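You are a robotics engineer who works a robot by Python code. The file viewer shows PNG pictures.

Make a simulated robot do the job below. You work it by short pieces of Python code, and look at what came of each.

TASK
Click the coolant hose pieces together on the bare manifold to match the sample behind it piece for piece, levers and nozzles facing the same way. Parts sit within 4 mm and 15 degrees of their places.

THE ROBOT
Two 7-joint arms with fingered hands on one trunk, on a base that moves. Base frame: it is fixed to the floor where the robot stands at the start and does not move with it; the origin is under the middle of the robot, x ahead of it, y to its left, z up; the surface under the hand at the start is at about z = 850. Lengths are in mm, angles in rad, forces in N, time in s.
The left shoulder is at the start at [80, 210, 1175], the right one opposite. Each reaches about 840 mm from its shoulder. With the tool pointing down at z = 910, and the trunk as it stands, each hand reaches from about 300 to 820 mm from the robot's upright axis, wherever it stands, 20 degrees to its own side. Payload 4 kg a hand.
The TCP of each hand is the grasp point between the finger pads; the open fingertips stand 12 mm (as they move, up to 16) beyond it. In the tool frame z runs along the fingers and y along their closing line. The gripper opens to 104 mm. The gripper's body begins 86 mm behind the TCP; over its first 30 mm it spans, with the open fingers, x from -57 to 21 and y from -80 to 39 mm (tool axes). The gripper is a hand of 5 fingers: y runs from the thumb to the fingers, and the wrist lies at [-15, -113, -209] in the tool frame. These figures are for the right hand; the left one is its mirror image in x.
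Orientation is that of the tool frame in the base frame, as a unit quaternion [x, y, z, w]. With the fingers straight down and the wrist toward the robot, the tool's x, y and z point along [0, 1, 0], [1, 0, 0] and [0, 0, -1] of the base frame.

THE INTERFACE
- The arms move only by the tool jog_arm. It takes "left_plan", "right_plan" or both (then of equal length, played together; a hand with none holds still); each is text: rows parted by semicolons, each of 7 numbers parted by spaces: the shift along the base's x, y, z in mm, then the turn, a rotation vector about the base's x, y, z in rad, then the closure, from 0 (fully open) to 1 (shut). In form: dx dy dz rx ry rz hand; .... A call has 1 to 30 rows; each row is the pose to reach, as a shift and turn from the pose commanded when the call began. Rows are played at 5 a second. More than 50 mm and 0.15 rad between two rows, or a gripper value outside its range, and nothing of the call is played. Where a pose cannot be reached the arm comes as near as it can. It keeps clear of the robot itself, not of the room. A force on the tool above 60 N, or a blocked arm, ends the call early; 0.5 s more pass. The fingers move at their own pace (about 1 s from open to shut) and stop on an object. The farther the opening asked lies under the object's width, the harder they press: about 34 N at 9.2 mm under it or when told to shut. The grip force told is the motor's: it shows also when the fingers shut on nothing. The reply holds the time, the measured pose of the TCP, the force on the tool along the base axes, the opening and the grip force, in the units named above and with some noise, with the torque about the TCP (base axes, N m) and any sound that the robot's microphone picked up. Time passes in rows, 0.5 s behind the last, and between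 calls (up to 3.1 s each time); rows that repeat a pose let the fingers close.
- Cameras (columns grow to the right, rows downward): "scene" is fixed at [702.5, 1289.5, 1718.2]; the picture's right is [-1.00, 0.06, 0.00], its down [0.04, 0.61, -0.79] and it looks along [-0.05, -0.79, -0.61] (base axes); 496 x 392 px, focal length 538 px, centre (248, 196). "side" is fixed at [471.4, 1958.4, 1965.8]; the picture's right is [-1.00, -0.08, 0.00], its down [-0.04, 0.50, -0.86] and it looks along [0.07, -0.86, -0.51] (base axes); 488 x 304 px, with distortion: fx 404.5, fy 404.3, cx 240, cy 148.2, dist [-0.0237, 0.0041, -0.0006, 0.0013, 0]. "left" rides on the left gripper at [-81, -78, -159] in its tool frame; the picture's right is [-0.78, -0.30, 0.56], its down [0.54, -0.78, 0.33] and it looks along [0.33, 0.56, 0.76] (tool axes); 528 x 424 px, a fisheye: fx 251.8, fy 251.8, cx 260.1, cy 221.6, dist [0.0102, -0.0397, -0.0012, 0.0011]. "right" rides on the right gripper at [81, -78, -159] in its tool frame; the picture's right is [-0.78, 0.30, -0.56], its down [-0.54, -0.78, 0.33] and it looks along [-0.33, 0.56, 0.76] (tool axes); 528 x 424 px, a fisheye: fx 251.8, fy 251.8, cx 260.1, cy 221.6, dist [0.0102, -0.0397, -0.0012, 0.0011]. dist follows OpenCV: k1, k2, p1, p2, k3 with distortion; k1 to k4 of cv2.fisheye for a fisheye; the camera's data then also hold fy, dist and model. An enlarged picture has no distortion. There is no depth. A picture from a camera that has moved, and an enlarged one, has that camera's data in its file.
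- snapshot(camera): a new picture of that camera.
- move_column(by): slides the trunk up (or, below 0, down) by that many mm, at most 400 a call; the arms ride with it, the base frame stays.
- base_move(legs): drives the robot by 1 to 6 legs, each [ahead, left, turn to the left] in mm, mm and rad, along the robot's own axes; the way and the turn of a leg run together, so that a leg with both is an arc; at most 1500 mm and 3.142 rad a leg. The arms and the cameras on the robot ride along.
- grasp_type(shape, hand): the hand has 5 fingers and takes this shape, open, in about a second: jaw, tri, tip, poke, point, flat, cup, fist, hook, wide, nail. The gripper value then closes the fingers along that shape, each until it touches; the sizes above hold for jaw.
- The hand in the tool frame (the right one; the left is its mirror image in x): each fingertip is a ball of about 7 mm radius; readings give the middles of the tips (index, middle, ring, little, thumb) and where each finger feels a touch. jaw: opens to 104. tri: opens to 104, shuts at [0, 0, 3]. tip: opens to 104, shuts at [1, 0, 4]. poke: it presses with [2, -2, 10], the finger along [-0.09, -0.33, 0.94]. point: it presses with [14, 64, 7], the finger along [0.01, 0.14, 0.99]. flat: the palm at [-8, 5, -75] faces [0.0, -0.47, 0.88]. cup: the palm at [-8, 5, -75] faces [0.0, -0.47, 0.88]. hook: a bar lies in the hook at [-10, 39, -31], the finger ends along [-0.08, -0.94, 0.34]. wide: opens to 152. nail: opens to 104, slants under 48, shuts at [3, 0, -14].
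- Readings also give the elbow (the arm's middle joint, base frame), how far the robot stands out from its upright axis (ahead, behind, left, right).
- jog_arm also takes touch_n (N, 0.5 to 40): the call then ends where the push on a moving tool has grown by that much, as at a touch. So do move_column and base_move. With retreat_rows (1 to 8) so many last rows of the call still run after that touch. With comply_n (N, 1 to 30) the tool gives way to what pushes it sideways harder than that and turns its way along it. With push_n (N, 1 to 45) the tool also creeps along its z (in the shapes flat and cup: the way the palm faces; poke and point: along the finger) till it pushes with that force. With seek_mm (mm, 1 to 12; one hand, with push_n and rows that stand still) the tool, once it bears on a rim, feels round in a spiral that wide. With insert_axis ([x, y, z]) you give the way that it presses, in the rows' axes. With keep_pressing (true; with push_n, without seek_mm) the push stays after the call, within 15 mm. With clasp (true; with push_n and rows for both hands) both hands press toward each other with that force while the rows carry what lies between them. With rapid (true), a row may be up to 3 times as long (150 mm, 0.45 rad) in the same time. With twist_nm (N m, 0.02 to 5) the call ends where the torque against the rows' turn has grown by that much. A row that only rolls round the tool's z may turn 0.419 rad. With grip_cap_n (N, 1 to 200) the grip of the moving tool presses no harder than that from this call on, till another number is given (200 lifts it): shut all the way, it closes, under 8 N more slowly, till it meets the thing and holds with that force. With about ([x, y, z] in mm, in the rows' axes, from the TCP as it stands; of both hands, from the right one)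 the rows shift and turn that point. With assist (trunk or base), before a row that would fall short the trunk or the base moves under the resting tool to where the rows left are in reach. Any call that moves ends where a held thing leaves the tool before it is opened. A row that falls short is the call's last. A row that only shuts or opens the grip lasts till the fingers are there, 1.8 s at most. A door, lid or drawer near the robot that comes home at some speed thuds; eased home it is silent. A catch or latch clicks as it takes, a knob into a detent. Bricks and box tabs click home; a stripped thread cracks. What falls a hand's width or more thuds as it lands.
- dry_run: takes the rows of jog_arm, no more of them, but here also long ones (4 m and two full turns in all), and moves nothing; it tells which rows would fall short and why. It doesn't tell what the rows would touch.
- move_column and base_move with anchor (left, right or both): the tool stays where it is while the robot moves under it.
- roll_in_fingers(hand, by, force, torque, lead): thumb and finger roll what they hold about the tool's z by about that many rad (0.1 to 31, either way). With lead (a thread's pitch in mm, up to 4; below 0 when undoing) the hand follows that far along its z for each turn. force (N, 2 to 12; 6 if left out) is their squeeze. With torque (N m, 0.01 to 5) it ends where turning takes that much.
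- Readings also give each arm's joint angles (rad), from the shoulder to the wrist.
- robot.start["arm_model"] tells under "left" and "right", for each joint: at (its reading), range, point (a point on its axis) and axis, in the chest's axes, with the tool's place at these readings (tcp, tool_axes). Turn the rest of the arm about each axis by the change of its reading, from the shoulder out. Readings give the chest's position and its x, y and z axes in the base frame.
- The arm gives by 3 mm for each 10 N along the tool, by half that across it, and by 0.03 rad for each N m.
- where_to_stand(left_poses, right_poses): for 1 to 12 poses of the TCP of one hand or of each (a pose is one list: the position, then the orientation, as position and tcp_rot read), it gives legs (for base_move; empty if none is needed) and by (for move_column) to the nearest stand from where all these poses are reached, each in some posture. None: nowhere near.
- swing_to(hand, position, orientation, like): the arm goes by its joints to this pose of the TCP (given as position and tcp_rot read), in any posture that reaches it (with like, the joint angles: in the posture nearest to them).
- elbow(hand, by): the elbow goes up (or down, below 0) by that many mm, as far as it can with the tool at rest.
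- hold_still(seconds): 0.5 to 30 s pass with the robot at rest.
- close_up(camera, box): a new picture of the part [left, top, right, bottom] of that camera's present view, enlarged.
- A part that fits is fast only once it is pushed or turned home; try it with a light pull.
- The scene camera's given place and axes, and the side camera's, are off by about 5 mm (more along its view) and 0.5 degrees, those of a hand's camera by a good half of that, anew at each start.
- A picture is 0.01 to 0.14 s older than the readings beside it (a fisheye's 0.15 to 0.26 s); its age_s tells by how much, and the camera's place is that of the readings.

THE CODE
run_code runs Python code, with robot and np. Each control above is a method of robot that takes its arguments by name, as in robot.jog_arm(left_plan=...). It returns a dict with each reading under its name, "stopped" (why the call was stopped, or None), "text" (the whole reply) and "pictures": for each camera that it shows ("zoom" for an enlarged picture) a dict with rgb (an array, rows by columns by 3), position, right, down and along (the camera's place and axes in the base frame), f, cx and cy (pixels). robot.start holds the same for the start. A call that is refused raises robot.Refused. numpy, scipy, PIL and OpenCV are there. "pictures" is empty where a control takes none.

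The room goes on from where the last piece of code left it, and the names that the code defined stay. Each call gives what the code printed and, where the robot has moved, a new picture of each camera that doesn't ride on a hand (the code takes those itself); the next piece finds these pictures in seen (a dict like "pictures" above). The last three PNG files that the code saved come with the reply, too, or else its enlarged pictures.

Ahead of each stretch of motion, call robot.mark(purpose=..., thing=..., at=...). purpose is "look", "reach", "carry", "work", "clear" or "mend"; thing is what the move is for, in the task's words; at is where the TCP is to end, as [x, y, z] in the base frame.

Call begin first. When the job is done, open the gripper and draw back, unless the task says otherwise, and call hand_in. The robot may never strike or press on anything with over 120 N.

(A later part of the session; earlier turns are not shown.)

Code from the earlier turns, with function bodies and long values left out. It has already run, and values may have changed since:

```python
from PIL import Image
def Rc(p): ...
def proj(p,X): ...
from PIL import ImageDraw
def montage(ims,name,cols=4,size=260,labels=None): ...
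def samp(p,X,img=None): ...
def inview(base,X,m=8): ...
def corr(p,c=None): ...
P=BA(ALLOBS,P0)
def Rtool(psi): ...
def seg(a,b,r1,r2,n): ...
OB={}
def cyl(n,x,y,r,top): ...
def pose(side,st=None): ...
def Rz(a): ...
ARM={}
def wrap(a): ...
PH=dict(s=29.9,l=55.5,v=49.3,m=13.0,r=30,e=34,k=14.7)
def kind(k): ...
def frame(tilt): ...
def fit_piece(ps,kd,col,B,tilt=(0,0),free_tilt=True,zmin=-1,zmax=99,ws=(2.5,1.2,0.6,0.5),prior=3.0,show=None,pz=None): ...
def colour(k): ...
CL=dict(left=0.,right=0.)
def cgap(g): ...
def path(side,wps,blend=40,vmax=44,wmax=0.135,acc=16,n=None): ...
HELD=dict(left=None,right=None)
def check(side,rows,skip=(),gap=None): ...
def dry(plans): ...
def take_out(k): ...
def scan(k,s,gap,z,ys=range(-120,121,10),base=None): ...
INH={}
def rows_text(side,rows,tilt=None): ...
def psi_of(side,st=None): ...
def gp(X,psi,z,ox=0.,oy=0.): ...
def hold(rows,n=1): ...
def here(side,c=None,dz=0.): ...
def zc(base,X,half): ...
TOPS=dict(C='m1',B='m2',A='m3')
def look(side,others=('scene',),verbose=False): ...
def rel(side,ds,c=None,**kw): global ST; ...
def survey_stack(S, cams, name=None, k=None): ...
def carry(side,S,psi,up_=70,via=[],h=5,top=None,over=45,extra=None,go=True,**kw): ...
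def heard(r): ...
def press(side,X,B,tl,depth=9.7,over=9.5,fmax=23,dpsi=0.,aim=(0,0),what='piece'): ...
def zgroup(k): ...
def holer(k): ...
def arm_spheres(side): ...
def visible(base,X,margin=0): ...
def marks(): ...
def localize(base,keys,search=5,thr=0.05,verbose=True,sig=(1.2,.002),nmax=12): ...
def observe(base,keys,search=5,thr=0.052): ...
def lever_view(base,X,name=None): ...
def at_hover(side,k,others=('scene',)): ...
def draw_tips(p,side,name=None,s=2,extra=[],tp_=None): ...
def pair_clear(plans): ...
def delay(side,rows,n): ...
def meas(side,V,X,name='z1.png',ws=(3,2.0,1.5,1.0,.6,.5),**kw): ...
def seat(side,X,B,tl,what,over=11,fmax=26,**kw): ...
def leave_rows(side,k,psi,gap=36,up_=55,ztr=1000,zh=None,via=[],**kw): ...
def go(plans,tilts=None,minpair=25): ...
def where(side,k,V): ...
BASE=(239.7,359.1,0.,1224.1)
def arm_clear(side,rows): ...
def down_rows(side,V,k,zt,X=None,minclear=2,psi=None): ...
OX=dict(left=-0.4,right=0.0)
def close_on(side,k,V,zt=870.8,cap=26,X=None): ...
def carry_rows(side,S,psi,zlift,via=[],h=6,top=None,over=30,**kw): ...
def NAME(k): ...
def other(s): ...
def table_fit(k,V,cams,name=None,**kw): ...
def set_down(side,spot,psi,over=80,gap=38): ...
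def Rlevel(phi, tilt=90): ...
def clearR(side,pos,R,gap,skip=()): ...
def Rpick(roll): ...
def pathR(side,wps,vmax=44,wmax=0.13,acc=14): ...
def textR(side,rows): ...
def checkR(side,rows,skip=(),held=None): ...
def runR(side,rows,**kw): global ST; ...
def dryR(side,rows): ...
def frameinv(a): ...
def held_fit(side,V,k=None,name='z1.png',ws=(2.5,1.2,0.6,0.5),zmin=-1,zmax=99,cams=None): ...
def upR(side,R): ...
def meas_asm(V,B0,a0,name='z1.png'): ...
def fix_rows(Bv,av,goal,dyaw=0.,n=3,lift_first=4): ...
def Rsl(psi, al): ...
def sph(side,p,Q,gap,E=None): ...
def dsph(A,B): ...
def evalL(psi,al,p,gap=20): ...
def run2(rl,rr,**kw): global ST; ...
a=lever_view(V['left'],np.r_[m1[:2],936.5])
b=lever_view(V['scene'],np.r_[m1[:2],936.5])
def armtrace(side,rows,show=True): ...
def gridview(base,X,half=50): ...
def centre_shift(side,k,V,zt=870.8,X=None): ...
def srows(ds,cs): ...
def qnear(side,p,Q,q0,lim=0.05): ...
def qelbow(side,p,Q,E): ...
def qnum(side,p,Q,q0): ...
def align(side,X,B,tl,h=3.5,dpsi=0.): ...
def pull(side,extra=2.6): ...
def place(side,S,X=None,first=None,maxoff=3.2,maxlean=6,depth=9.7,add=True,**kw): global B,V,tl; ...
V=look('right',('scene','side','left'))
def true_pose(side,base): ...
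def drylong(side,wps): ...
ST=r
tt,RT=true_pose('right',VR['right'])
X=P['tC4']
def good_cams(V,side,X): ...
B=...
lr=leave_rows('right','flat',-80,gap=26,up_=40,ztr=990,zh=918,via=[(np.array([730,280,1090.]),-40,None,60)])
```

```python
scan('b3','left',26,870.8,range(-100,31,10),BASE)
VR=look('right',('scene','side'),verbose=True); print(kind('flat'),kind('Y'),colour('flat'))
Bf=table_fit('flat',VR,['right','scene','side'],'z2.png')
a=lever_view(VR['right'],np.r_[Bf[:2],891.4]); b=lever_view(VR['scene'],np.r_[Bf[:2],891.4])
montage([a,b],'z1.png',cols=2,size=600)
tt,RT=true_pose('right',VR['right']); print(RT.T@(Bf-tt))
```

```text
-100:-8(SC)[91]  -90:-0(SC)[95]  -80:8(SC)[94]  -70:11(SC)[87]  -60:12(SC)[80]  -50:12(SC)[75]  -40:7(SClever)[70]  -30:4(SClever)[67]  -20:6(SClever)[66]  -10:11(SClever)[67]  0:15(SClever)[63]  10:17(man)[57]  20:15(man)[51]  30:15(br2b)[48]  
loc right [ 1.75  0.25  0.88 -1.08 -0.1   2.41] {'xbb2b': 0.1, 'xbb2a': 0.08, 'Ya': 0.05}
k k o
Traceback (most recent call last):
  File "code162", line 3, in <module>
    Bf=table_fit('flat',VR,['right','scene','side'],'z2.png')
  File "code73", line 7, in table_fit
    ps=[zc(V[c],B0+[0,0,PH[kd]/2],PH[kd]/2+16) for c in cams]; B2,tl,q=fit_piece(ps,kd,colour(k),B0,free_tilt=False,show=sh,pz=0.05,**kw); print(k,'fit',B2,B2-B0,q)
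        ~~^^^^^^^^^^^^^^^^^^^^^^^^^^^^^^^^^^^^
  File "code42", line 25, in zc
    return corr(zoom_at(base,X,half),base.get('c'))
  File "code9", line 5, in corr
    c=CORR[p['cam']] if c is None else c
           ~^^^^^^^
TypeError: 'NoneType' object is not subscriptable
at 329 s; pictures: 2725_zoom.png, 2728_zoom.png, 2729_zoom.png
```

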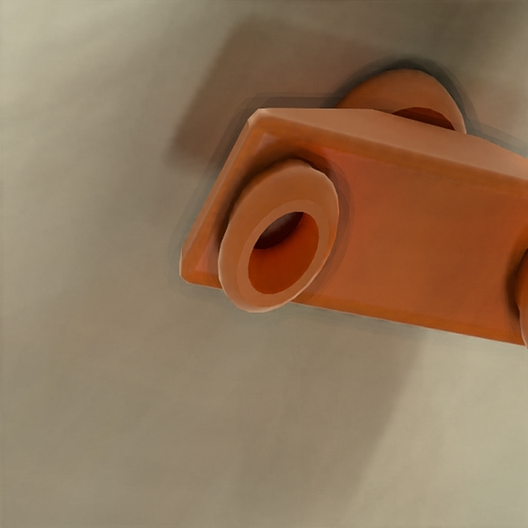

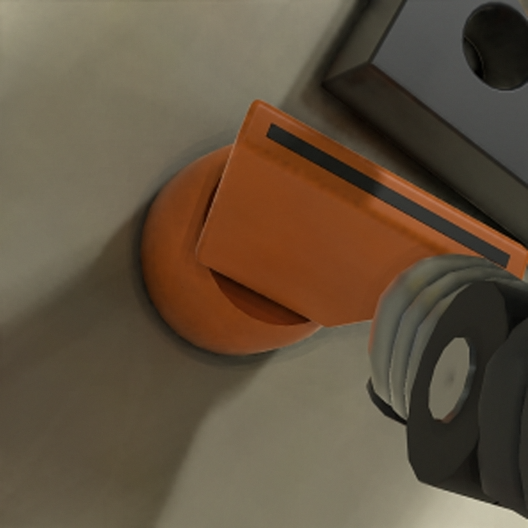

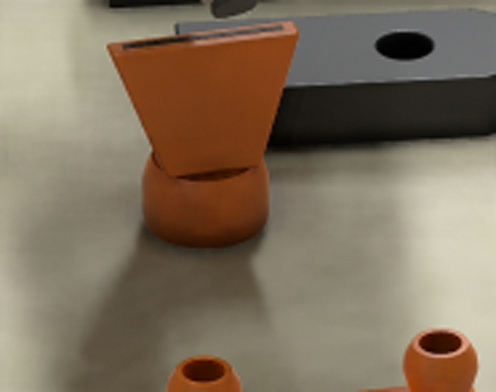

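```python
Bf=table_fit('flat',VR,['right','scene'],'z2.png',zmax=12)
a=lever_view(VR['right'],np.r_[Bf[:2],891.4]); b=lever_view(VR['scene'],np.r_[Bf[:2],891.4])
montage([a,b],'z1.png',cols=2,size=640)
tt,RT=true_pose('right',VR['right']); print(RT.T@(Bf-tt))
```

```text
flat fit [ 661.62 -184.67  850.34] [-0.29 -0.26  0.01] [(71, 108), (85, 94)]
[ 0.81 -0.83 69.65]
at 329 s; pictures: z2.png, z1.png
```

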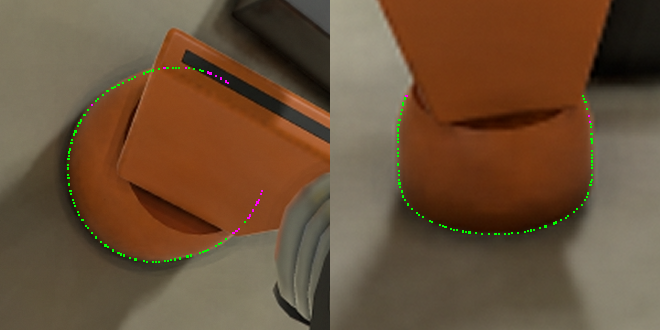

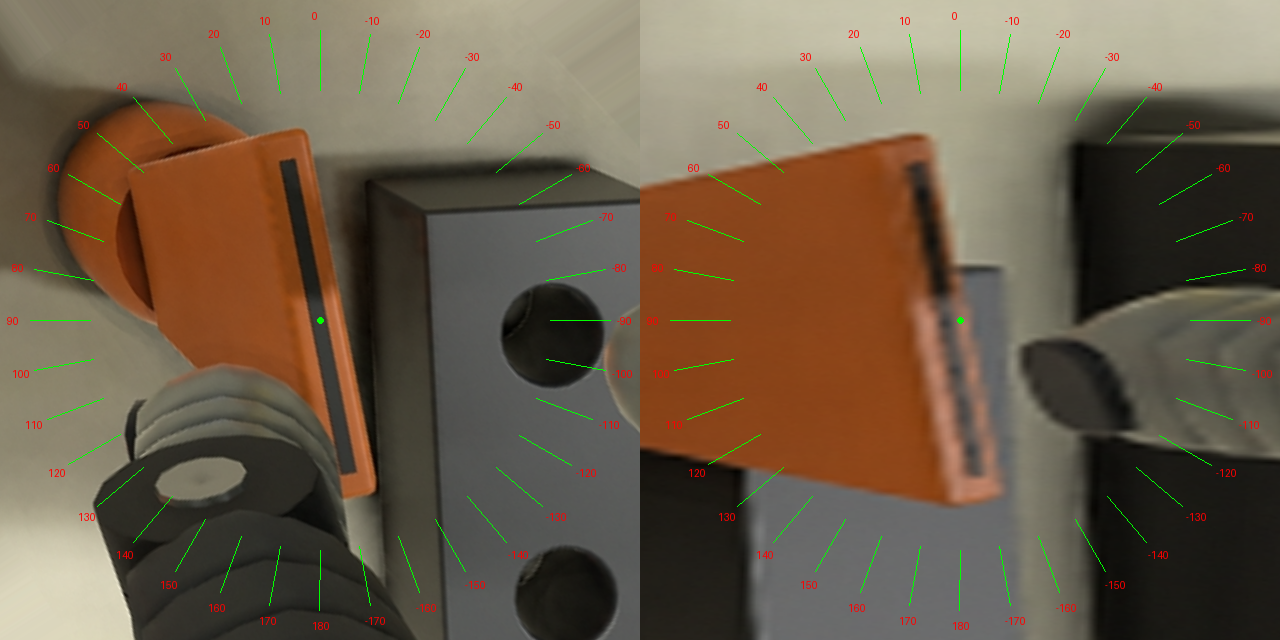

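```python
P['flat'][:2]=Bf[:2]
dr=down_rows('right',VR,'flat',876.0,psi=-79)
ll=leave_rows('left','b3',-57,gap=26,up_=38,ztr=990,via=[(np.array([665,530,1062.]),None,None,40)])
robot.mark(purpose='reach',thing='flat nozzle and blue segment',at=[float(P['flat'][0]),float(P['flat'][1]),876.])
r=go({'left':ll,'right':dr})
VL=look('left',('scene','side')); where('left','b3',VL)
VR=look('right',('scene',)); Bf=table_fit('flat',VR,['right','scene'],None,zmax=12); tt,RT=true_pose('right',VR['right']); print('in tool',RT.T@(Bf-tt),r.get('right_touch'))
montage([zc(VR['right'],np.r_[Bf[:2],872],35)['rgb'],zc(VR['scene'],np.r_[Bf[:2],880],45)['rgb']],'z1.png',cols=2,size=480)
```

```text
right down (np.float64(4.7), 'clamp2', 4) ((140, 'Y'), array([ 350., -147., 1183.]))
left to b3 (np.float64(5.6), 'SA', 0) 16
pair 393.4 ['every row is in reach']
t 332.4 stopped None ["left joints allow a turn about the tool's z of: [3.142, -1.571]", "right joints allow a turn about the tool's z of: [2.269, -1.047]"]
  left [674.1, 402.3, 910.6] psi -57.1 lean [-0.39  0.12] F [0.5, 1.1, -0.6] T [-0.01, 0.01, 0.01] gap 25.1 grip 0.1 elbow [438.6, 703.2, 985.1] q [ 0.72  0.66 -1.25  1.86  0.83 -1.35 -0.21]
  right [660.4, -184.5, 875.1] psi -79.2 lean [-0.09 -0.24] F [0.1, -0.1, -0.6] T [-0.03, 0.0, 0.01] gap 26.1 grip 0.0 elbow [344.3, -143.6, 1180.8] q [ 1.41  1.42 -1.91  1.54  0.74 -1.3   1.78]
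left true-read [-0.71 -2.52  0.14] b3 in tool [ 0.12 -1.27 30.17] seen by ['left']
flat fit [ 661.64 -184.71  850.34] [ 0.03 -0.03  0.01] [(56, 101), (69, 94)]
in tool [ 1.76  0.54 24.8 ] None
at 332 s; pictures: scene, side, z1.png
```

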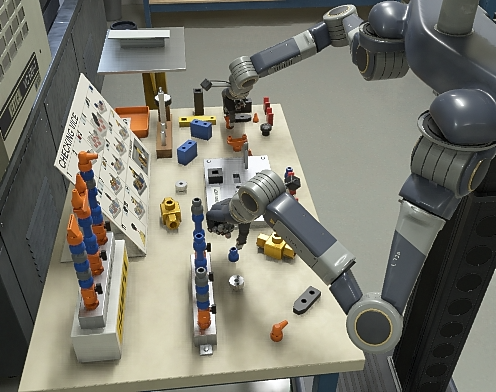

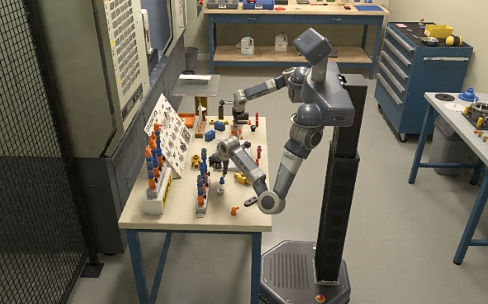

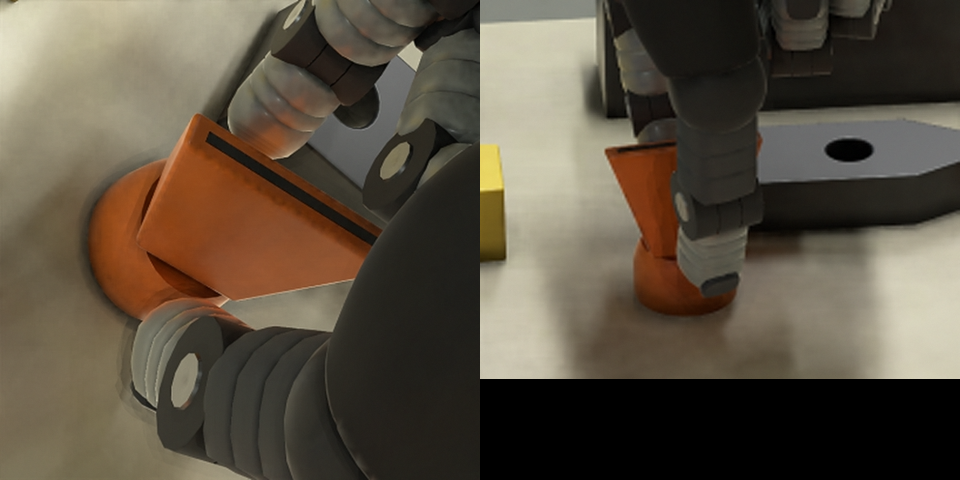

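```python
dl=down_rows('left',VL,'b3',870.8)
r=run2(rows_text('left',dl,np.r_[0,0,3]).split('; '),srows([[0.6,0,0.3]]*4,[cgap(22),cgap(17),cgap(12),1.0]),grip_cap_n=22)
print(r['right_fingertips'],r.get('right_touch'))
VL=look('left',('scene',)); where('left','b3',VL)
VR=look('right',('scene',))
INH['right']=(np.array([1.2,0.3,25.0]),np.array([0,0.0,-1.])); take_out('flat'); HELD['right']=('flat',25,19)
B,tl=held_fit('right',VR,cams=['right','scene'],zmax=12,name=None)
montage([zc(VR['right'],np.r_[Bf[:2],872],35)['rgb'],zc(VR['scene'],np.r_[Bf[:2],880],45)['rgb']],'z1.png',cols=2,size=480)
dL,zL=centre_shift('left','b3',VL); print(dL); n=2 if np.linalg.norm(dL)>0 else 0
r=rel('left',[dL]*(n+2),c=[CL['left']]*n+[cgap(20),1],grip_cap_n=22); print(r['left_fingertips'],r.get('left_touch'))
```

```text
left down (np.float64(11.0), 'SC', 1) ((69, 'SB_'), array([419., 695., 971.]))
t 334.3 stopped None ["left joints allow a turn about the tool's z of: [2.967, -1.745]", "right joints allow a turn about the tool's z of: [2.094, -1.047]"]
  left [674.3, 402.5, 871.2] psi -57.1 lean [ 0.36 -0.01] F [0.2, -0.3, -0.6] T [-0.02, -0.01, -0.01] gap 25.1 grip 0.1 elbow [417.3, 695.0, 966.1] q [ 0.78  0.57 -1.31  1.8   0.77 -1.28 -0.29]
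  right [661.1, -183.3, 874.4] psi -79.2 lean [-0.09 -0.24] F [-0.3, -0.6, 1.0] T [-0.05, -0.03, -0.01] gap 11.3 grip 22.0 elbow [344.7, -146.7, 1183.5] q [ 1.4   1.42 -1.91  1.53  0.74 -1.3   1.78]
[[1.4, 10.4, 3.9], [-8.4, -2.8, -54.5], [-25.2, -6.4, -62.0], [-35.5, -7.1, -67.4], [-0.1, -10.8, 2.3]] [[1.2, 7.0, 4.4], None, None, None, [0.7, -6.2, 2.7]]
left true-read [-2.5   0.04 -1.5 ] b3 in tool [  0.13   2.06 -10.87] seen by ['left']
held flat bottom [ 661.65 -183.49  849.97] lean [ 0.23 -6.09] in tool [ 1.07 -0.19 24.72] [ -0.81   5.78 -57.  ] [(59, 97), (74, 93)] true-read [-0.49 -0.68  0.29]
[ 0.78 -1.21  1.1 ]
t 336.4 | None | [] [673.0, 401.2, 872.3] F [-0.3, -0.5, 0.7] [-0.08, 0.02, 0.31] gap 10.5 22.0
[[-1.0, 11.8, 4.3], [8.7, -3.7, -51.9], [25.0, -6.3, -60.8], [35.5, -7.9, -65.9], [-0.2, -13.9, 2.3]] [[-0.9, 7.4, 4.0], None, None, None, [0.4, -9.0, 2.7]]
at 336 s; pictures: scene, side, z1.png
```

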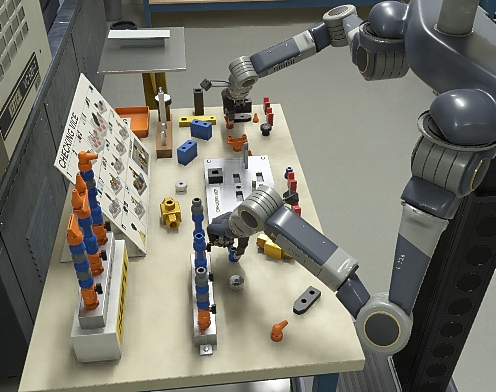

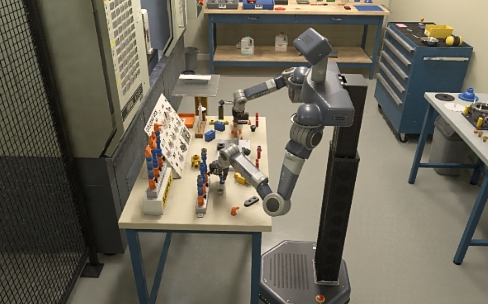

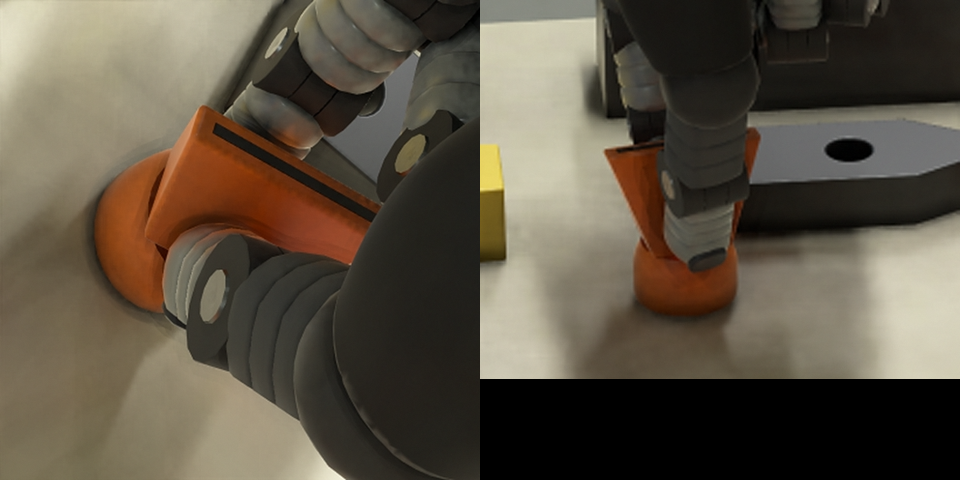

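```python
INH['left']=(np.array([-1.0,-2.0,19.2]),np.array([0.005,0.058,-1.])); take_out('b3'); HELD['left']=('b3',19.2,13)
INH['right']=(np.array([1.1,-0.5,24.8]),np.array([0,0.06,-1.]))
cl_,tlL=carry_rows('left','A',-35,930,via=[(np.array([660,420,1010.]),-55,None,40),(np.array([672,550,1092.]),-40,None,50)],h=5.5,over=22)
cl_[-5:,:3]+=[0.6,0.3,0.3]
t,R=pose('right')
cr=path('right',[(np.r_[t[:2],1000],None,None,45),(np.array([720,60,1080.]),-40,None,60),(np.array([755,260,1115.]),0,None)],acc=11); print(check('right',cr),arm_clear('right',cr))
r=go({'left':cl_,'right':cr},{'left':tlL})
print(r['right_fingertips'],r.get('right_touch'))
place('left','A',over=9,fmax=22)
```

```text
left carry ((np.float64(12.6), 'SC', 1), (np.float64(4.6), 'SA_', 14)) ((74, 'SB_'), array([ 456.,  778., 1059.])) 15
((np.float64(9.1), 'clamp2', 0), (np.float64(11.5), 'clamp2', 0)) ((143, 'st2'), array([ 540.,  -37., 1299.]))
pair 208.7 ['every row is in reach']
t 341.2 stopped None ["left joints allow a turn about the tool's z of: [2.793, -2.967]", "right joints allow a turn about the tool's z of: [1.396, -2.618]"]
  left [740.4, 612.8, 1055.5] psi -34.8 lean [-3.21  1.68] F [0.8, -0.8, 0.1] T [0.02, -0.01, 0.03] gap 9.7 grip 22.4 elbow [444.4, 777.3, 1045.3] q [ 0.96  0.99 -0.8   1.77  1.14 -1.63 -0.22]
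  right [754.6, 257.7, 1115.5] psi 0.2 lean [-0.32 -0.16] F [-0.7, 0.4, 0.1] T [-0.01, 0.0, 0.0] gap 11.2 grip 21.8 elbow [543.7, -39.7, 1272.8] q [ 0.63  1.76 -1.34  1.78  1.21 -1.49  1.15]
[[1.4, 10.4, 3.9], [-8.3, -2.5, -58.3], [-24.9, -3.7, -66.5], [-37.0, -4.7, -70.4], [1.0, -10.6, 2.5]] [[1.4, 6.8, 3.9], None, None, None, [1.1, -5.7, 2.5]]
held b3 bottom [ 740.31  612.72 1037.08] lean [-1.03  0.56] in tool [-0.71 -0.61 18.36] [  0.3    2.37 -57.25] [(124, 166), (77, 163), (97, 162)] true-read [-0.19  0.69 -0.05]
['left', 'scene', 'side'] offset [2.67 0.99 5.1 ]
press None | heard: snap | pos [737.5, 611.2, 1040.1] home z 1040.7 F [-0.1, 1.4, 17.8] gap 10.0 21.5 [[-1.4, 10.4, 5.7], None, None, None, [-0.1, -8.4, 3.4]]
t 344.4 | None | [] [736.8, 612.0, 1042.6] F [0.5, 1.1, -2.2] [-0.62, 0.37, -1.56] gap 9.3 21.8
t 345.1 | None | [] [736.3, 612.0, 1042.7] F [1.0, 1.5, -4.8] [-0.03, 0.98, -3.62] gap 9.2 22.2
pull: rose 2.6, force -3.6 HOLDS
held b3 bottom [ 737.32  611.28 1022.5 ] lean [-0.05 -0.36] in tool [-0.18 -0.54 18.63] [ -0.06   2.57 -57.24] [(130, 165), (102, 163), (100, 162)] true-read [ 0.88 -0.5  -1.56]
['left', 'scene', 'side'] offset [-0.33 -0.44 -9.48]
SEATED
at 345 s; pictures: scene, side, z1.png, z2.png
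```

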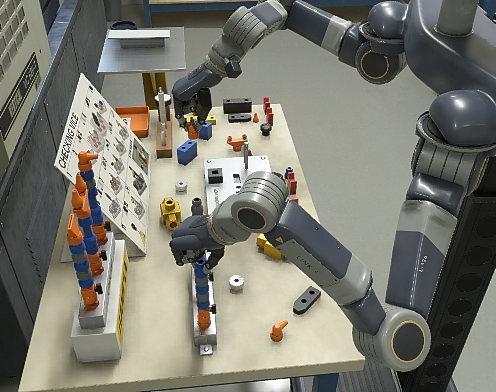

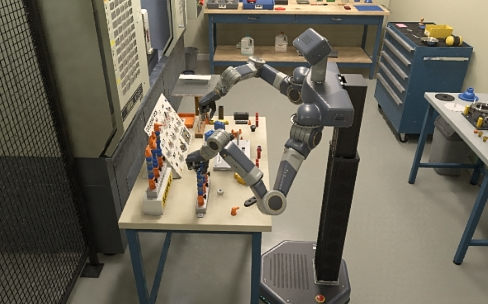

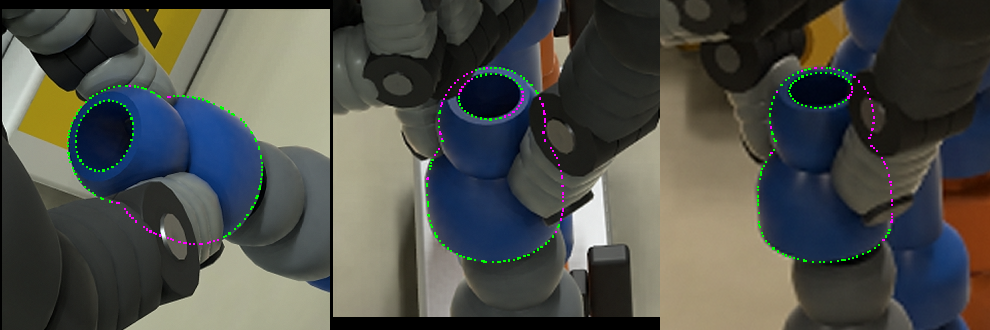

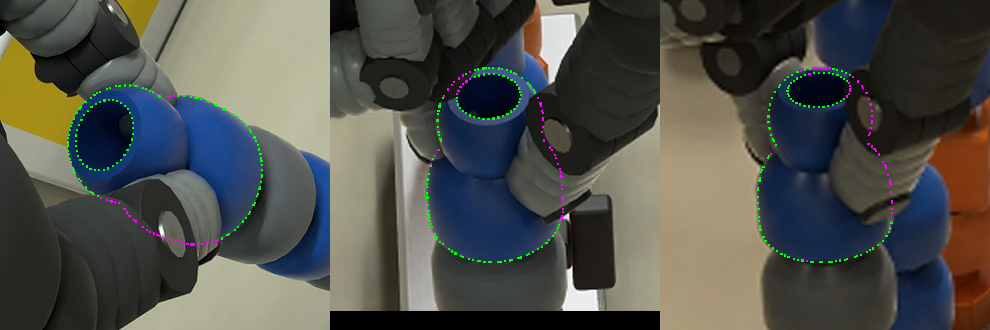

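```python
from scipy.optimize import minimize
def Rp(tl,yaw): return frame(np.array(tl))@Rz(np.radians(yaw))
def slot_score(ps,B,tl,yaw):
    Q=Rp(tl,yaw); u=np.linspace(-15,15,31); s=0
    for p in ps:
        f=lambda uu,v: samp(p,np.c_[uu,np.full(len(uu),v),np.full(len(uu),40.1)]@Q.T+B)
        red=lambda c: np.clip((c[:,0]-c[:,2])/(c.sum(1)+30.),0,.35)
        c0=red(f(u,0)); a=np.minimum(red(f(u,1.5)),red(f(u,-1.5))); s+=np.clip(a-c0,0,1).sum()
        for e in (1,-1): s+=4*np.clip(red(f(np.array([e*16.8]),0))-red(f(np.array([e*15.2]),0)),0,1).sum()*(red(f(np.array([e*15.2]),1.5))[0]>.15)
    return s
def wire(p,B,Q,segs,size=400,half=32,zc_=20):
    c=proj(p,B+Q[:,2]*zc_)[0]; h=half*p['f']/((B-p['position'])@p['along']); s=size/(2*h)
    im=Image.fromarray(p['rgb']).transform((size,size),Image.EXTENT,(c[0]-h+.5,c[1]-h+.5,c[0]+h+.5,c[1]+h+.5),Image.BICUBIC); d=ImageDraw.Draw(im)
    for L in segs: d.line([tuple(x) for x in (proj(p,np.array(L)@Q.T+B)-c+h)*s],fill=(0,255,0))
    return im
ring=lambda r_,z,x=0: [(x+r_*np.cos(a),r_*np.sin(a),z) for a in np.linspace(0,2*np.pi,40)]
FLATW=[[(-18.5,-2.3,40.1),(18.5,-2.3,40.1),(18.5,2.3,40.1),(-18.5,2.3,40.1),(-18.5,-2.3,40.1)],[(-16,0,40.1),(16,0,40.1)],ring(12,0)]
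def flat_fit(side,V,cams,yaw0,name='z1.png'):
    tt,RT=true_pose(side,V[side]); B=tt+RT@INH[side][0]; a=RT@INH[side][1]; tl=np.array(frameinv(a/np.linalg.norm(a))); yaw=yaw0
    ps=[zc(V[c],B+[0,0,20],36) for c in cams]
    for it,(w,g) in enumerate((((3,2,1.2,.6),np.arange(-9,9.1,1.5)),((1.2,.6,.5),np.arange(-2,2.1,.5)))):
        B,_,q=fit_piece(ps,'k','o',B,tilt=tl,free_tilt=False,zmax=12,ws=w)
        c=max(((slot_score(ps,B,tl+np.radians([i,j]),yaw+k),i,j,k) for i in g for j in g for k in ((-6,-3,0,3,6) if it==0 else (-2,-1,0,1,2))))
        tl=tl+np.radians(c[1:3]); yaw+=c[3]
    B,_,q=fit_piece(ps,'k','o',B,tilt=tl,free_tilt=False,zmax=12,ws=(.8,.5))
    INH[side]=(RT.T@(B-tt),RT.T@frame(tl)[:,2]); montage([wire(p,B,Rp(tl,yaw),FLATW) for p in ps],name,cols=len(ps),size=400)
    print('flat bottom',B,'lean',np.degrees(tl),'yaw',yaw,'psi',round(np.degrees(psi_of(side)),1),'score',round(c[0],1),q,'in tool',INH[side][0],np.degrees(INH[side][1])); return B,tl,yaw
VR=look('right',('scene','side','left'))
B,tl,yaw=flat_fit('right',VR,['right','scene','side'],90)
```

```text
flat bottom [ 753.42  261.8  1092.2 ] lean [ 4.7  -1.06] yaw 88 psi 0.3 score 20.1 [(59, 95), (87, 92), (50, 85)] in tool [ 3.31 -1.14 23.97] [ -1.01   4.92 -57.08]
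at 345 s; pictures: z1.png
```

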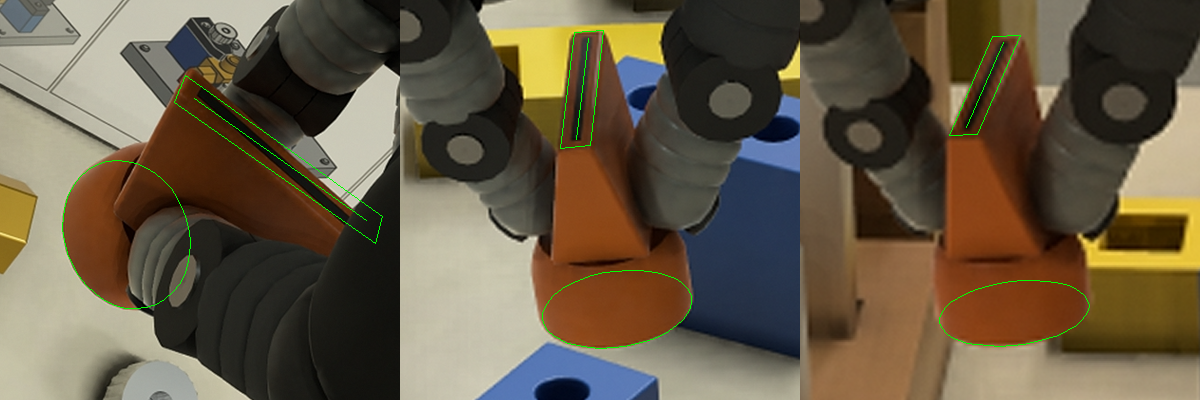

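```python
def fullpair(plans,show=False):
    n=max(len(v) for v in plans.values()); q={s:np.array(ST[s+'_joint angles']) for s in ('left','right')}; ch=np.array(ST['chest position']); out=[]
    for i in range(n):
        C={};E={}
        for s in q:
            w=plans[s][min(i,len(plans[s])-1)] if s in plans else here(s); R=Rtool(w[3]); q[s],E[s],m=qnear(s,w[:3],R,q[s])
            C[s]=np.vstack([sph(s,w[:3],R,30,E[s]),seg(E[s],ch+ARM[s]['sh'],55,55,8)])
        out.append(round(dsph(C['left'],C['right'])))
    print(out,{s:E[s].round().tolist() for s in E}); return min(out)
INH['right']=(np.array([2.4,-1.0,24.2]),np.array([-0.015,0.085,-1.])); HELD['right']=('flat',24.2,13)
scan('b8','left',26,870.8,range(-90,1,15),BASE)
ll=leave_rows('left','b8',-45,gap=26,up_=38,ztr=940,via=[(np.array([650,590,1075.]),None,None,40),(np.array([540,380,965.]),-45,None,60)])
cr,tlR=carry_rows('right','A',5,1118,via=[(np.array([750,440,1125.]),5,None,60)],h=6,over=22)
for n in (0,4,8): print(n,fullpair({'left':ll,'right':delay('right',cr,n)}),dry({'left':ll,'right':delay('right',cr,n)}))
```

```text
-90:6(red2)[110]  -75:6(red2)[103]  -60:11(red2)[93]  -45:19(red2)[81]  -30:20(red2)[71]  -15:15(red2)[61]  0:13(red2)[53]  
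left to b8 (np.float64(5.5), 'SA', 0) 23
right carry ((np.float64(19.9), 'SA_', 14), (np.float64(5.0), 'SA_', 11)) ((209, 'SC_'), array([ 579.,  289., 1266.])) 15
[208, 187, 150, 118, 105, 74, 55, 47, 62, 71, 72, 76, 72, 43, 18, 1, -9, 2, 19, 25, 25, 25, 25] {'left': [502.0, 458.0, 1015.0], 'right': [577.0, 288.0, 1279.0]}
0 -9 ['every row is in reach']
[214, 211, 207, 207, 206, 182, 154, 122, 102, 100, 117, 119, 92, 57, 20, 1, -9, 2, 19, 25, 25, 25, 25] {'left': [502.0, 458.0, 1015.0], 'right': [577.0, 288.0, 1279.0]}
4 -9 ['every row is in reach']
[214, 211, 207, 207, 212, 202, 188, 183, 180, 167, 143, 136, 120, 85, 59, 33, 4, 7, 20, 25, 25, 25, 25] {'left': [502.0, 458.0, 1015.0], 'right': [577.0, 288.0, 1279.0]}
8 4 ['every row is in reach']
at 345 s; pictures: scene, side
```

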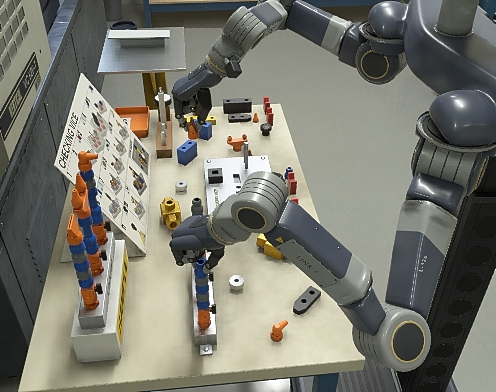

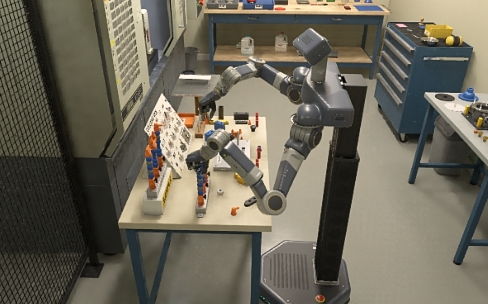

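```python
t,R=pose('left'); c0=CL['left']; CL['left']=cgap(36)
ll=path('left',[(t+[0,0,38],None,None,22),(np.array([650,590,1072.]),None,None,40),(np.array([565,490,945.]),-45,cgap(26))],acc=14); print(check('left',ll)); CL['left']=c0
ll=np.vstack([here('left',cgap(36)),ll])
cr,tlR=carry_rows('right','A',5,1118,via=[(np.array([750,440,1125.]),5,None,60)],h=6,over=22)
n=4; cr=delay('right',cr,n); tlR[2]+=n
assert fullpair({'left':ll,'right':cr})>40
r=go({'left':ll,'right':cr},{'right':tlR})
X=P['tA6']; V=look('right',('scene','side','left')); cams=good_cams(V,'right',X+[0,0,10]); print(cams,[o[1] for o in V['right']['obs']])
B,tl,yaw=flat_fit('right',V,cams,93); print(B-X)
```

```text
((np.float64(5.4), 'SA', 0), (999, '', 0))
right carry ((np.float64(19.9), 'SA_', 14), (np.float64(5.0), 'SA_', 11)) ((209, 'SC_'), array([ 579.,  289., 1266.])) 15
[214, 211, 207, 207, 208, 198, 185, 163, 149, 130, 118, 112, 113, 105, 94, 89, 89, 89, 89] {'left': [302.0, 649.0, 934.0], 'right': [577.0, 288.0, 1279.0]}
pair 89.3 ['every row is in reach']
t 349.2 stopped None ["left joints allow a turn about the tool's z of: [1.222, -3.142]", "right joints allow a turn about the tool's z of: [0.698, -1.92]"]
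  left [566.0, 489.3, 946.0] psi -44.8 lean [-0.12 -0.3 ] F [-0.4, 0.2, -0.1] T [0.01, 0.02, 0.02] gap 28.5 grip 0.0 elbow [315.2, 724.0, 964.5] q [ 1.46  0.52 -1.63  2.38  0.76 -1.58 -0.13]
  right [735.5, 608.5, 1081.8] psi 4.9 lean [-5.05  0.76] F [0.8, 0.4, -0.4] T [0.02, 0.02, -0.01] gap 9.0 grip 22.1 elbow [579.0, 287.3, 1267.9] q [-0.54  1.72 -1.61  0.89  0.99 -1.48  1.35]
['right', 'scene', 'side'] ['xwn', 'xgn']
flat bottom [ 737.1   610.35 1056.95] lean [-2.12 -0.14] yaw 96 psi 4.9 score 26.1 [(58, 97), (79, 97), (66, 92)] in tool [ 2.29 -0.46 25.87] [ -1.19   2.82 -57.21]
[-0.54 -1.38  4.47]
at 349 s; pictures: scene, side, z1.png
```

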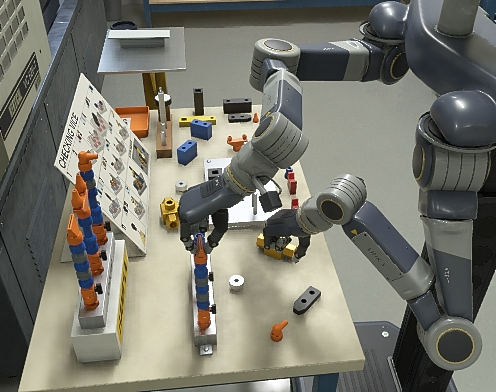

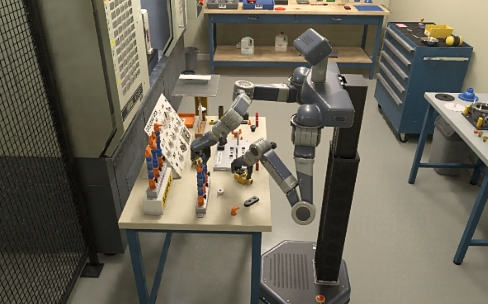

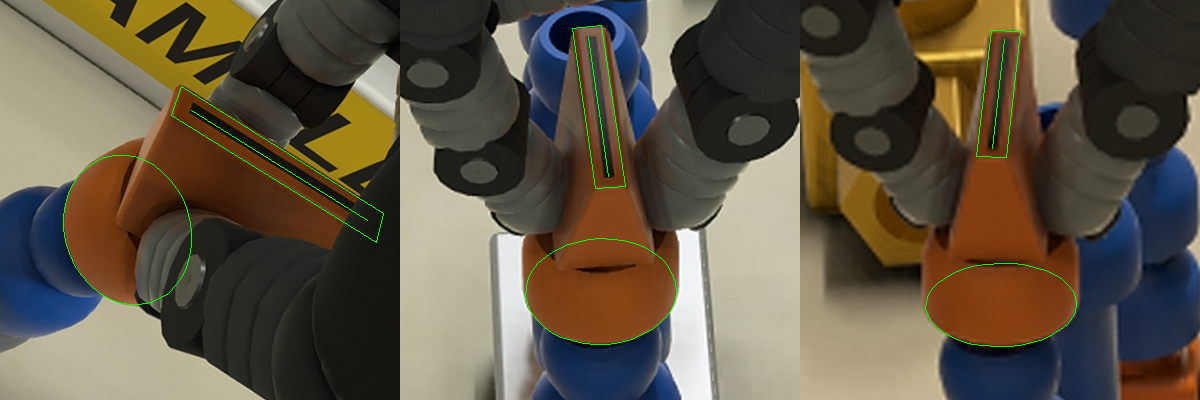

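```python
def relocal(b,top,kd='s',col='b',show=None):
    B0=top-[0,0,PH[kd]]; p=zc(b,B0+[0,0,PH[kd]/2],PH[kd]/2+14)
    B2,_,q=fit_piece([p],kd,col,B0,free_tilt=False,ws=(2.5,1.5,.8,.5),show=show,pz=0.05); d=B2-B0
    print('relocal',b['cam'],d,q)
    if q[0][0]>35 and np.linalg.norm(d)<4: b['c']=b['c'].copy(); b['c'][:3]-=Rc(b)@d
sh=[]; relocal(V['right'],X,show=sh); relocal(V['right'],X,show=sh); montage(sh,'z2.png',cols=2,size=330)
B,tl,yaw=flat_fit('right',V,cams,95); print(B-X)
```

```text
relocal right [ 0.28 -0.15  0.  ] [(65, 165)]
relocal right [-0.04 -0.02  0.  ] [(67, 165)]
flat bottom [ 737.11  610.5  1056.86] lean [-2.12 -0.64] yaw 96 psi 4.9 score 26.3 [(60, 97), (80, 94), (64, 93)] in tool [ 2.25 -0.22 25.97] [ -1.68   2.78 -57.2 ]
[-0.53 -1.22  4.38]
at 349 s; pictures: z2.png, z1.png
```

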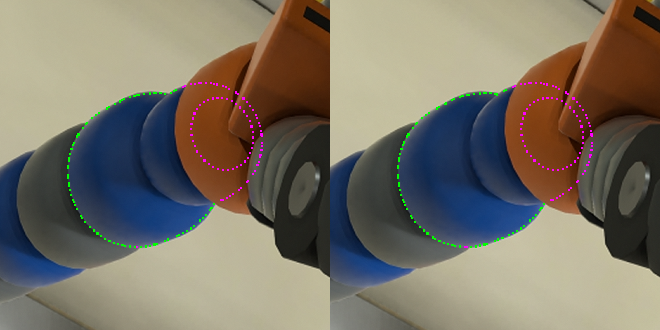

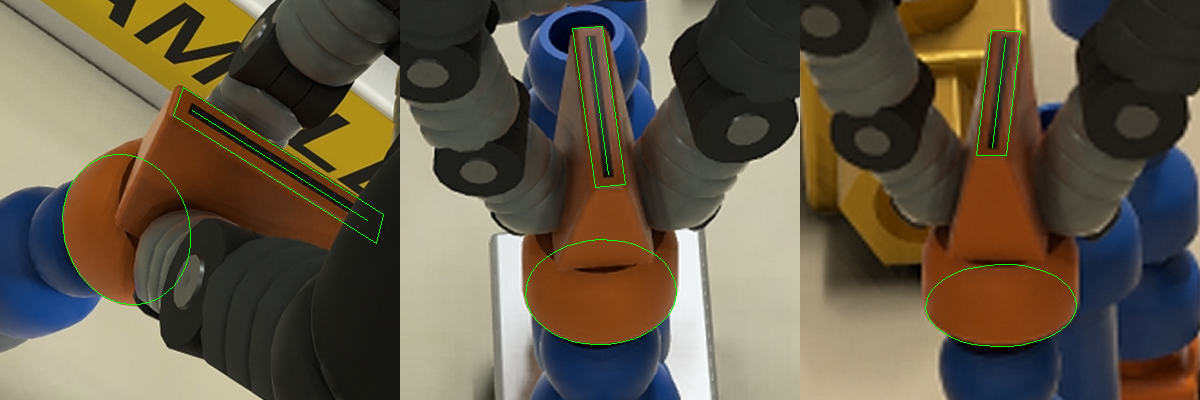

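```python
ok=seat('right',X,B,tl,'flat nozzle',over=10,fmax=22,dpsi=-3)
V=look('right',('scene','side','left')); B,tl,yaw=flat_fit('right',V,cams,93); print(ok,B-X)
```

```text
press None | heard: snap | pos [739.1, 611.2, 1065.6] home z 1067.8 F [0.2, 0.0, 13.7] gap 9.0 22.5 [[0.9, 6.8, 4.3], None, None, None, [0.9, -6.6, 2.9]]
t 352.5 | None | [] [738.1, 610.5, 1067.6] F [-0.1, -0.2, 1.0] [-0.35, -0.2, 0.99] gap 8.9 21.8
t 353.2 | None | [] [738.1, 610.4, 1067.9] F [-0.3, -0.1, -3.1] [-0.15, -0.09, -2.41] gap 8.9 21.7
pull: rose 2.3, force -2.4 HOLDS
flat bottom [ 737.61  612.79 1043.  ] lean [-0.36 -0.21] yaw 93 psi 2.2 score 17.7 [(16, 98), (81, 95), (76, 92)] in tool [ 3.32 -2.15 26.09] [ -1.66   2.28 -57.23]
True [-0.04  1.07 -9.48]
at 353 s; pictures: scene, side, z1.png
```

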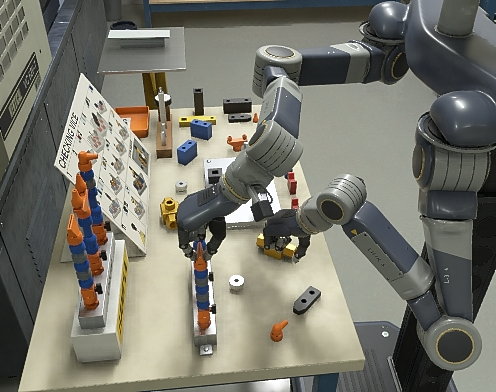

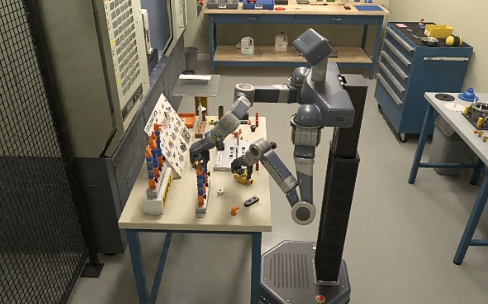

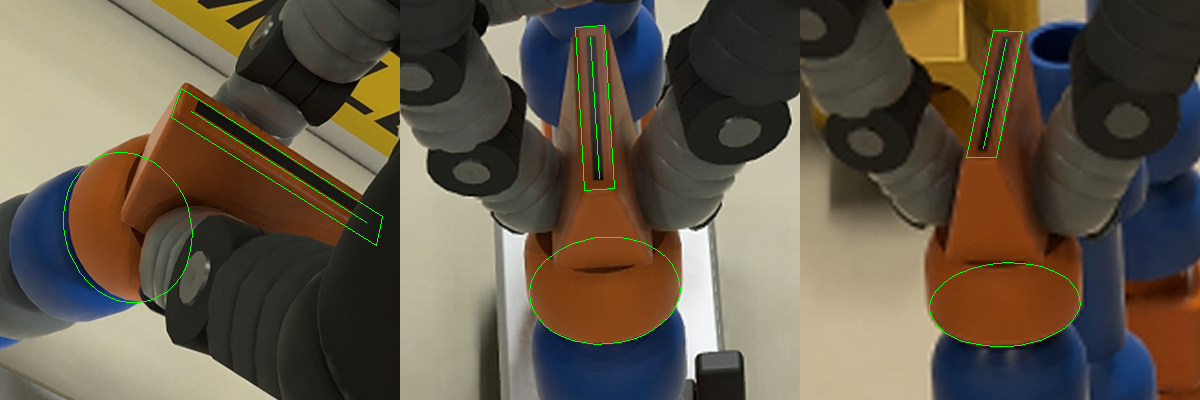

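```python
HELD['right']=None; mA=P['m3']; cyl('SA',mA[0],mA[1],12.5,1057.5); OB.pop('SA_'); OB['SAflat']=('b',mA[0],mA[1],19,5,1083.,np.radians(93)); TOPS.pop('A')
print(marks())
lr=leave_rows('right','Y',-80,gap=32,up_=45,ztr=1000,zh=925,via=[(np.array([745,430,1112.]),0,None,50),(np.array([720,150,1060.]),-50,None,60)])
t,R=pose('left'); g=gp(P['b8'],-45,P['b8'][2]+28,OX['left'])
ll=hold(path('left',[(np.array([515,200,945.]),-45,None,50),(np.r_[g[:2],940],-45,None,20),(g,-45,cgap(26))],acc=14),3); print(check('left',ll),len(ll))
for n in (8,12,14): print(n,fullpair({'left':delay('left',ll,n),'right':lr}),dry({'left':delay('left',ll,n)[:30],'right':lr}))
```

```text
['b8', 'r1', 'r2', 'Ya', 'Yb', 'tC5', 'tB4', 'xbr1', 'xbb2a', 'xcl2', 'xcl1', 'xbb1b', 'xbb2b', 'xph1', 'xwn', 'xbar', 'xbb1a', 'xgn', 'xph2']
right to Y (np.float64(7.4), 'SAflat', 0) 26
((np.float64(19.1), 'b8', 12), (999, '', 0)) 16
[78, 83, 97, 110, 111, 107, 116, 132, 147, 154, 155, 153, 152, 125, 93, 68, 55, 53, 44, 54, 59, 59, 59, 59, 59, 59] {'left': [487.0, 457.0, 1004.0], 'right': [417.0, -130.0, 1275.0]}
8 44 ['every row is in reach']
[78, 83, 97, 110, 111, 107, 116, 132, 151, 170, 192, 219, 240, 247, 235, 197, 160, 125, 93, 68, 55, 53, 44, 54, 59, 59, 59, 59] {'left': [487.0, 457.0, 1004.0], 'right': [417.0, -130.0, 1275.0]}
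12 44 ['every row is in reach']
[78, 83, 97, 110, 111, 107, 116, 132, 151, 170, 192, 219, 243, 264, 277, 268, 235, 197, 160, 125, 93, 68, 55, 53, 44, 54, 59, 59, 59, 59] {'left': [487.0, 457.0, 1004.0], 'right': [417.0, -130.0, 1275.0]}
14 44 ['every row is in reach']
at 353 s; pictures: scene, side
```

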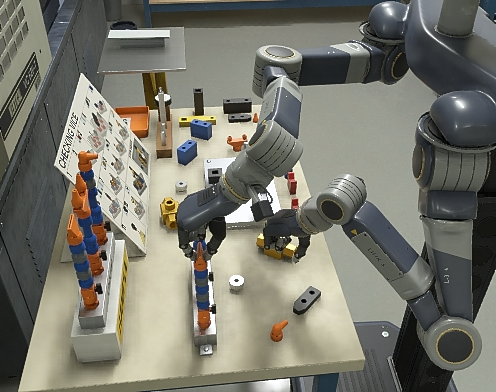

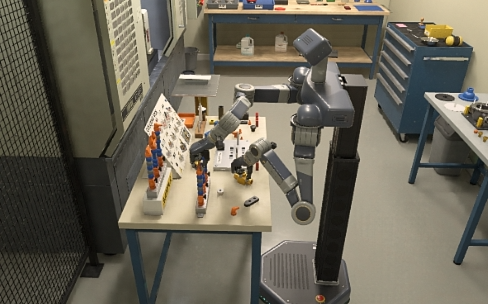

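```python
robot.mark(purpose='reach',thing='Y piece and last blue segment',at=[float(P['Y'][0]),float(P['Y'][1]),877.])
r=go({'left':delay('left',ll,10),'right':lr})
VL=look('left',('scene','side')); where('left','b8',VL)
VR=look('right',('scene',),verbose=True)
BY=table_fit('Y',VR,['right','scene'],'z2.png',zmax=11); print(P['Ya'],P['Yb'],P['Y'])
observe(VR['right'],['Ya','Yb'],search=3)
tt,RT=true_pose('right',VR['right']); print(RT.T@(BY-tt))
montage([zc(VR['right'],np.r_[BY[:2],875],50)['rgb'],zc(VR['scene'],np.r_[BY[:2],875],50)['rgb'],zc(VR['scene'],np.r_[P['m3'][:2],1040],50)['rgb']],'z1.png',cols=3,size=440)
```

```text
pair 65.5 ['every row is in reach']
t 359.3 stopped None ["left joints allow a turn about the tool's z of: [1.745, -1.92]", "right joints allow a turn about the tool's z of: [1.222, -1.047]"]
  left [508.8, 92.3, 908.8] psi -44.8 lean [ 0.3  -0.12] F [0.5, -0.6, 0.5] T [0.01, 0.01, -0.03] gap 28.3 grip 0.1 elbow [504.6, 457.2, 1017.7] q [-0.61  0.86 -1.08  1.47  0.24 -1.49  0.93]
  right [642.5, -54.4, 926.3] psi -80.0 lean [-0.13  0.22] F [-0.5, 0.4, -0.9] T [-0.01, 0.0, 0.03] gap 34.2 grip 0.1 elbow [396.3, -140.0, 1223.3] q [ 1.24  1.56 -1.9   1.91  0.89 -1.61  2.16]
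left true-read [-0.71 -1.12 -0.84] b8 in tool [ 0.56  0.12 27.39] seen by ['left']
loc right [ 1.24  0.61  1.9  -0.2   0.76 -0.4 ] {'xbb1b': 0.04, 'xbb1a': 0.07, 'Ya': 0.09, 'Yb': 0.02, 'r2': 0.07, 'xbb2b': 0.09, 'xbb2a': 0.03, 'xbar': 0.08}
Y fit [644.25 -54.5  850.35] [-0.08  0.29  0.02] [(60, 86), (82, 88)]
[665.98 -50.87 897.61] [622.6  -58.37 897.61] [644.34 -54.78 897.58]
right Ya [ 0.08 -0.04] 0.058 | right Yb [-0.02 -0.02] 0.059 | 
[ 2.21 -0.61 77.22]
at 359 s; pictures: scene, side, z2.png, z1.png
```

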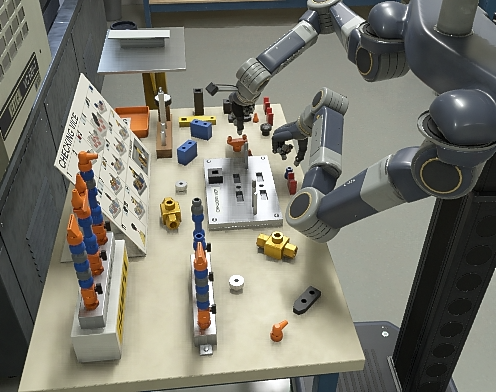

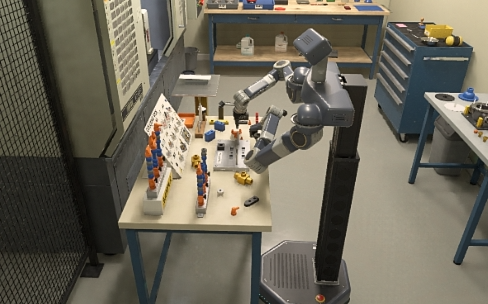

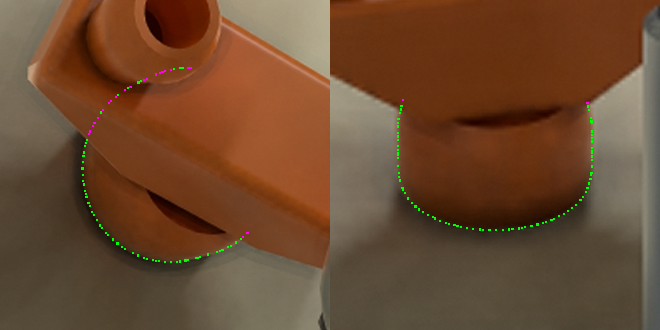

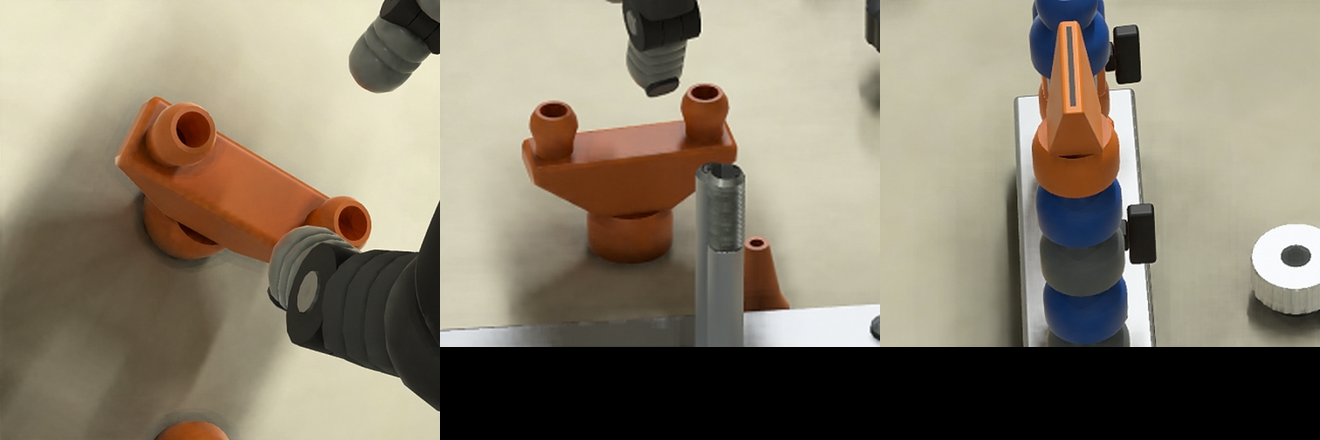

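```python
P['Y'][:2]=(P['Ya'][:2]+P['Yb'][:2])/2
dl=down_rows('left',VL,'b8',870.8); dr=down_rows('right',VR,'Y',877.0,psi=-80.2); dr[:,4]=cgap(29)
print(fullpair({'left':dl,'right':dr}))
r=go({'left':dl,'right':dr})
VL=look('left',('scene',)); where('left','b8',VL)
VR=look('right',('scene',)); tt,RT=true_pose('right',VR['right']); print('Y in tool',RT.T@(P['Y']-tt),[o[1] for o in VR['right']['obs']],r.get('right_touch'))
dL,zL=centre_shift('left','b8',VL); dR,zR=centre_shift('right','Y',VR,zt=877); print(dL,dR)
montage([zc(VR['right'],np.r_[BY[:2],875],45)['rgb'],zc(VL['left'],np.r_[P['b8'][:2],870],35)['rgb']],'z1.png',cols=2,size=440)
```

```text
left down (np.float64(17.8), 'red2', 3) ((72, 'br2'), array([ 498.,  468., 1007.]))
right down (np.float64(18.3), 'r2', 4) ((82, 'st1'), array([ 406., -136., 1196.]))
[62, 72, 79, 75, 73, 73, 73] {'left': [486.0, 468.0, 998.0], 'right': [404.0, -137.0, 1191.0]}
62
pair 73.3 ['every row is in reach']
t 360.7 stopped None ["left joints allow a turn about the tool's z of: [1.745, -1.745]", "right joints allow a turn about the tool's z of: [1.222, -1.222]"]
  left [510.3, 92.4, 870.5] psi -45.0 lean [-0.09  0.21] F [0.0, -0.6, 0.5] T [0.0, 0.01, -0.01] gap 28.3 grip 0.0 elbow [494.6, 471.5, 1007.6] q [-0.59  0.78 -1.13  1.42  0.18 -1.38  0.96]
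  right [644.8, -54.5, 878.8] psi -80.5 lean [-0.12  0.1 ] F [-0.2, -0.7, -0.2] T [-0.01, -0.02, 0.02] gap 26.3 grip 0.1 elbow [410.6, -133.4, 1199.0] q [ 1.21  1.45 -2.01  1.82  0.77 -1.54  2.22]
left true-read [-1.07  0.08 -0.61] b8 in tool [ -1.2    0.13 -10.67] seen by ['left']
Y in tool [ -0.1   -0.08 -19.77] ['xbb1b', 'xbb1a', 'xbb2b', 'xbb2a', 'xbar'] None
[-0.56 -0.57  0.  ] [-1.09 -0.18  0.  ]
at 361 s; pictures: scene, side, z1.png
```

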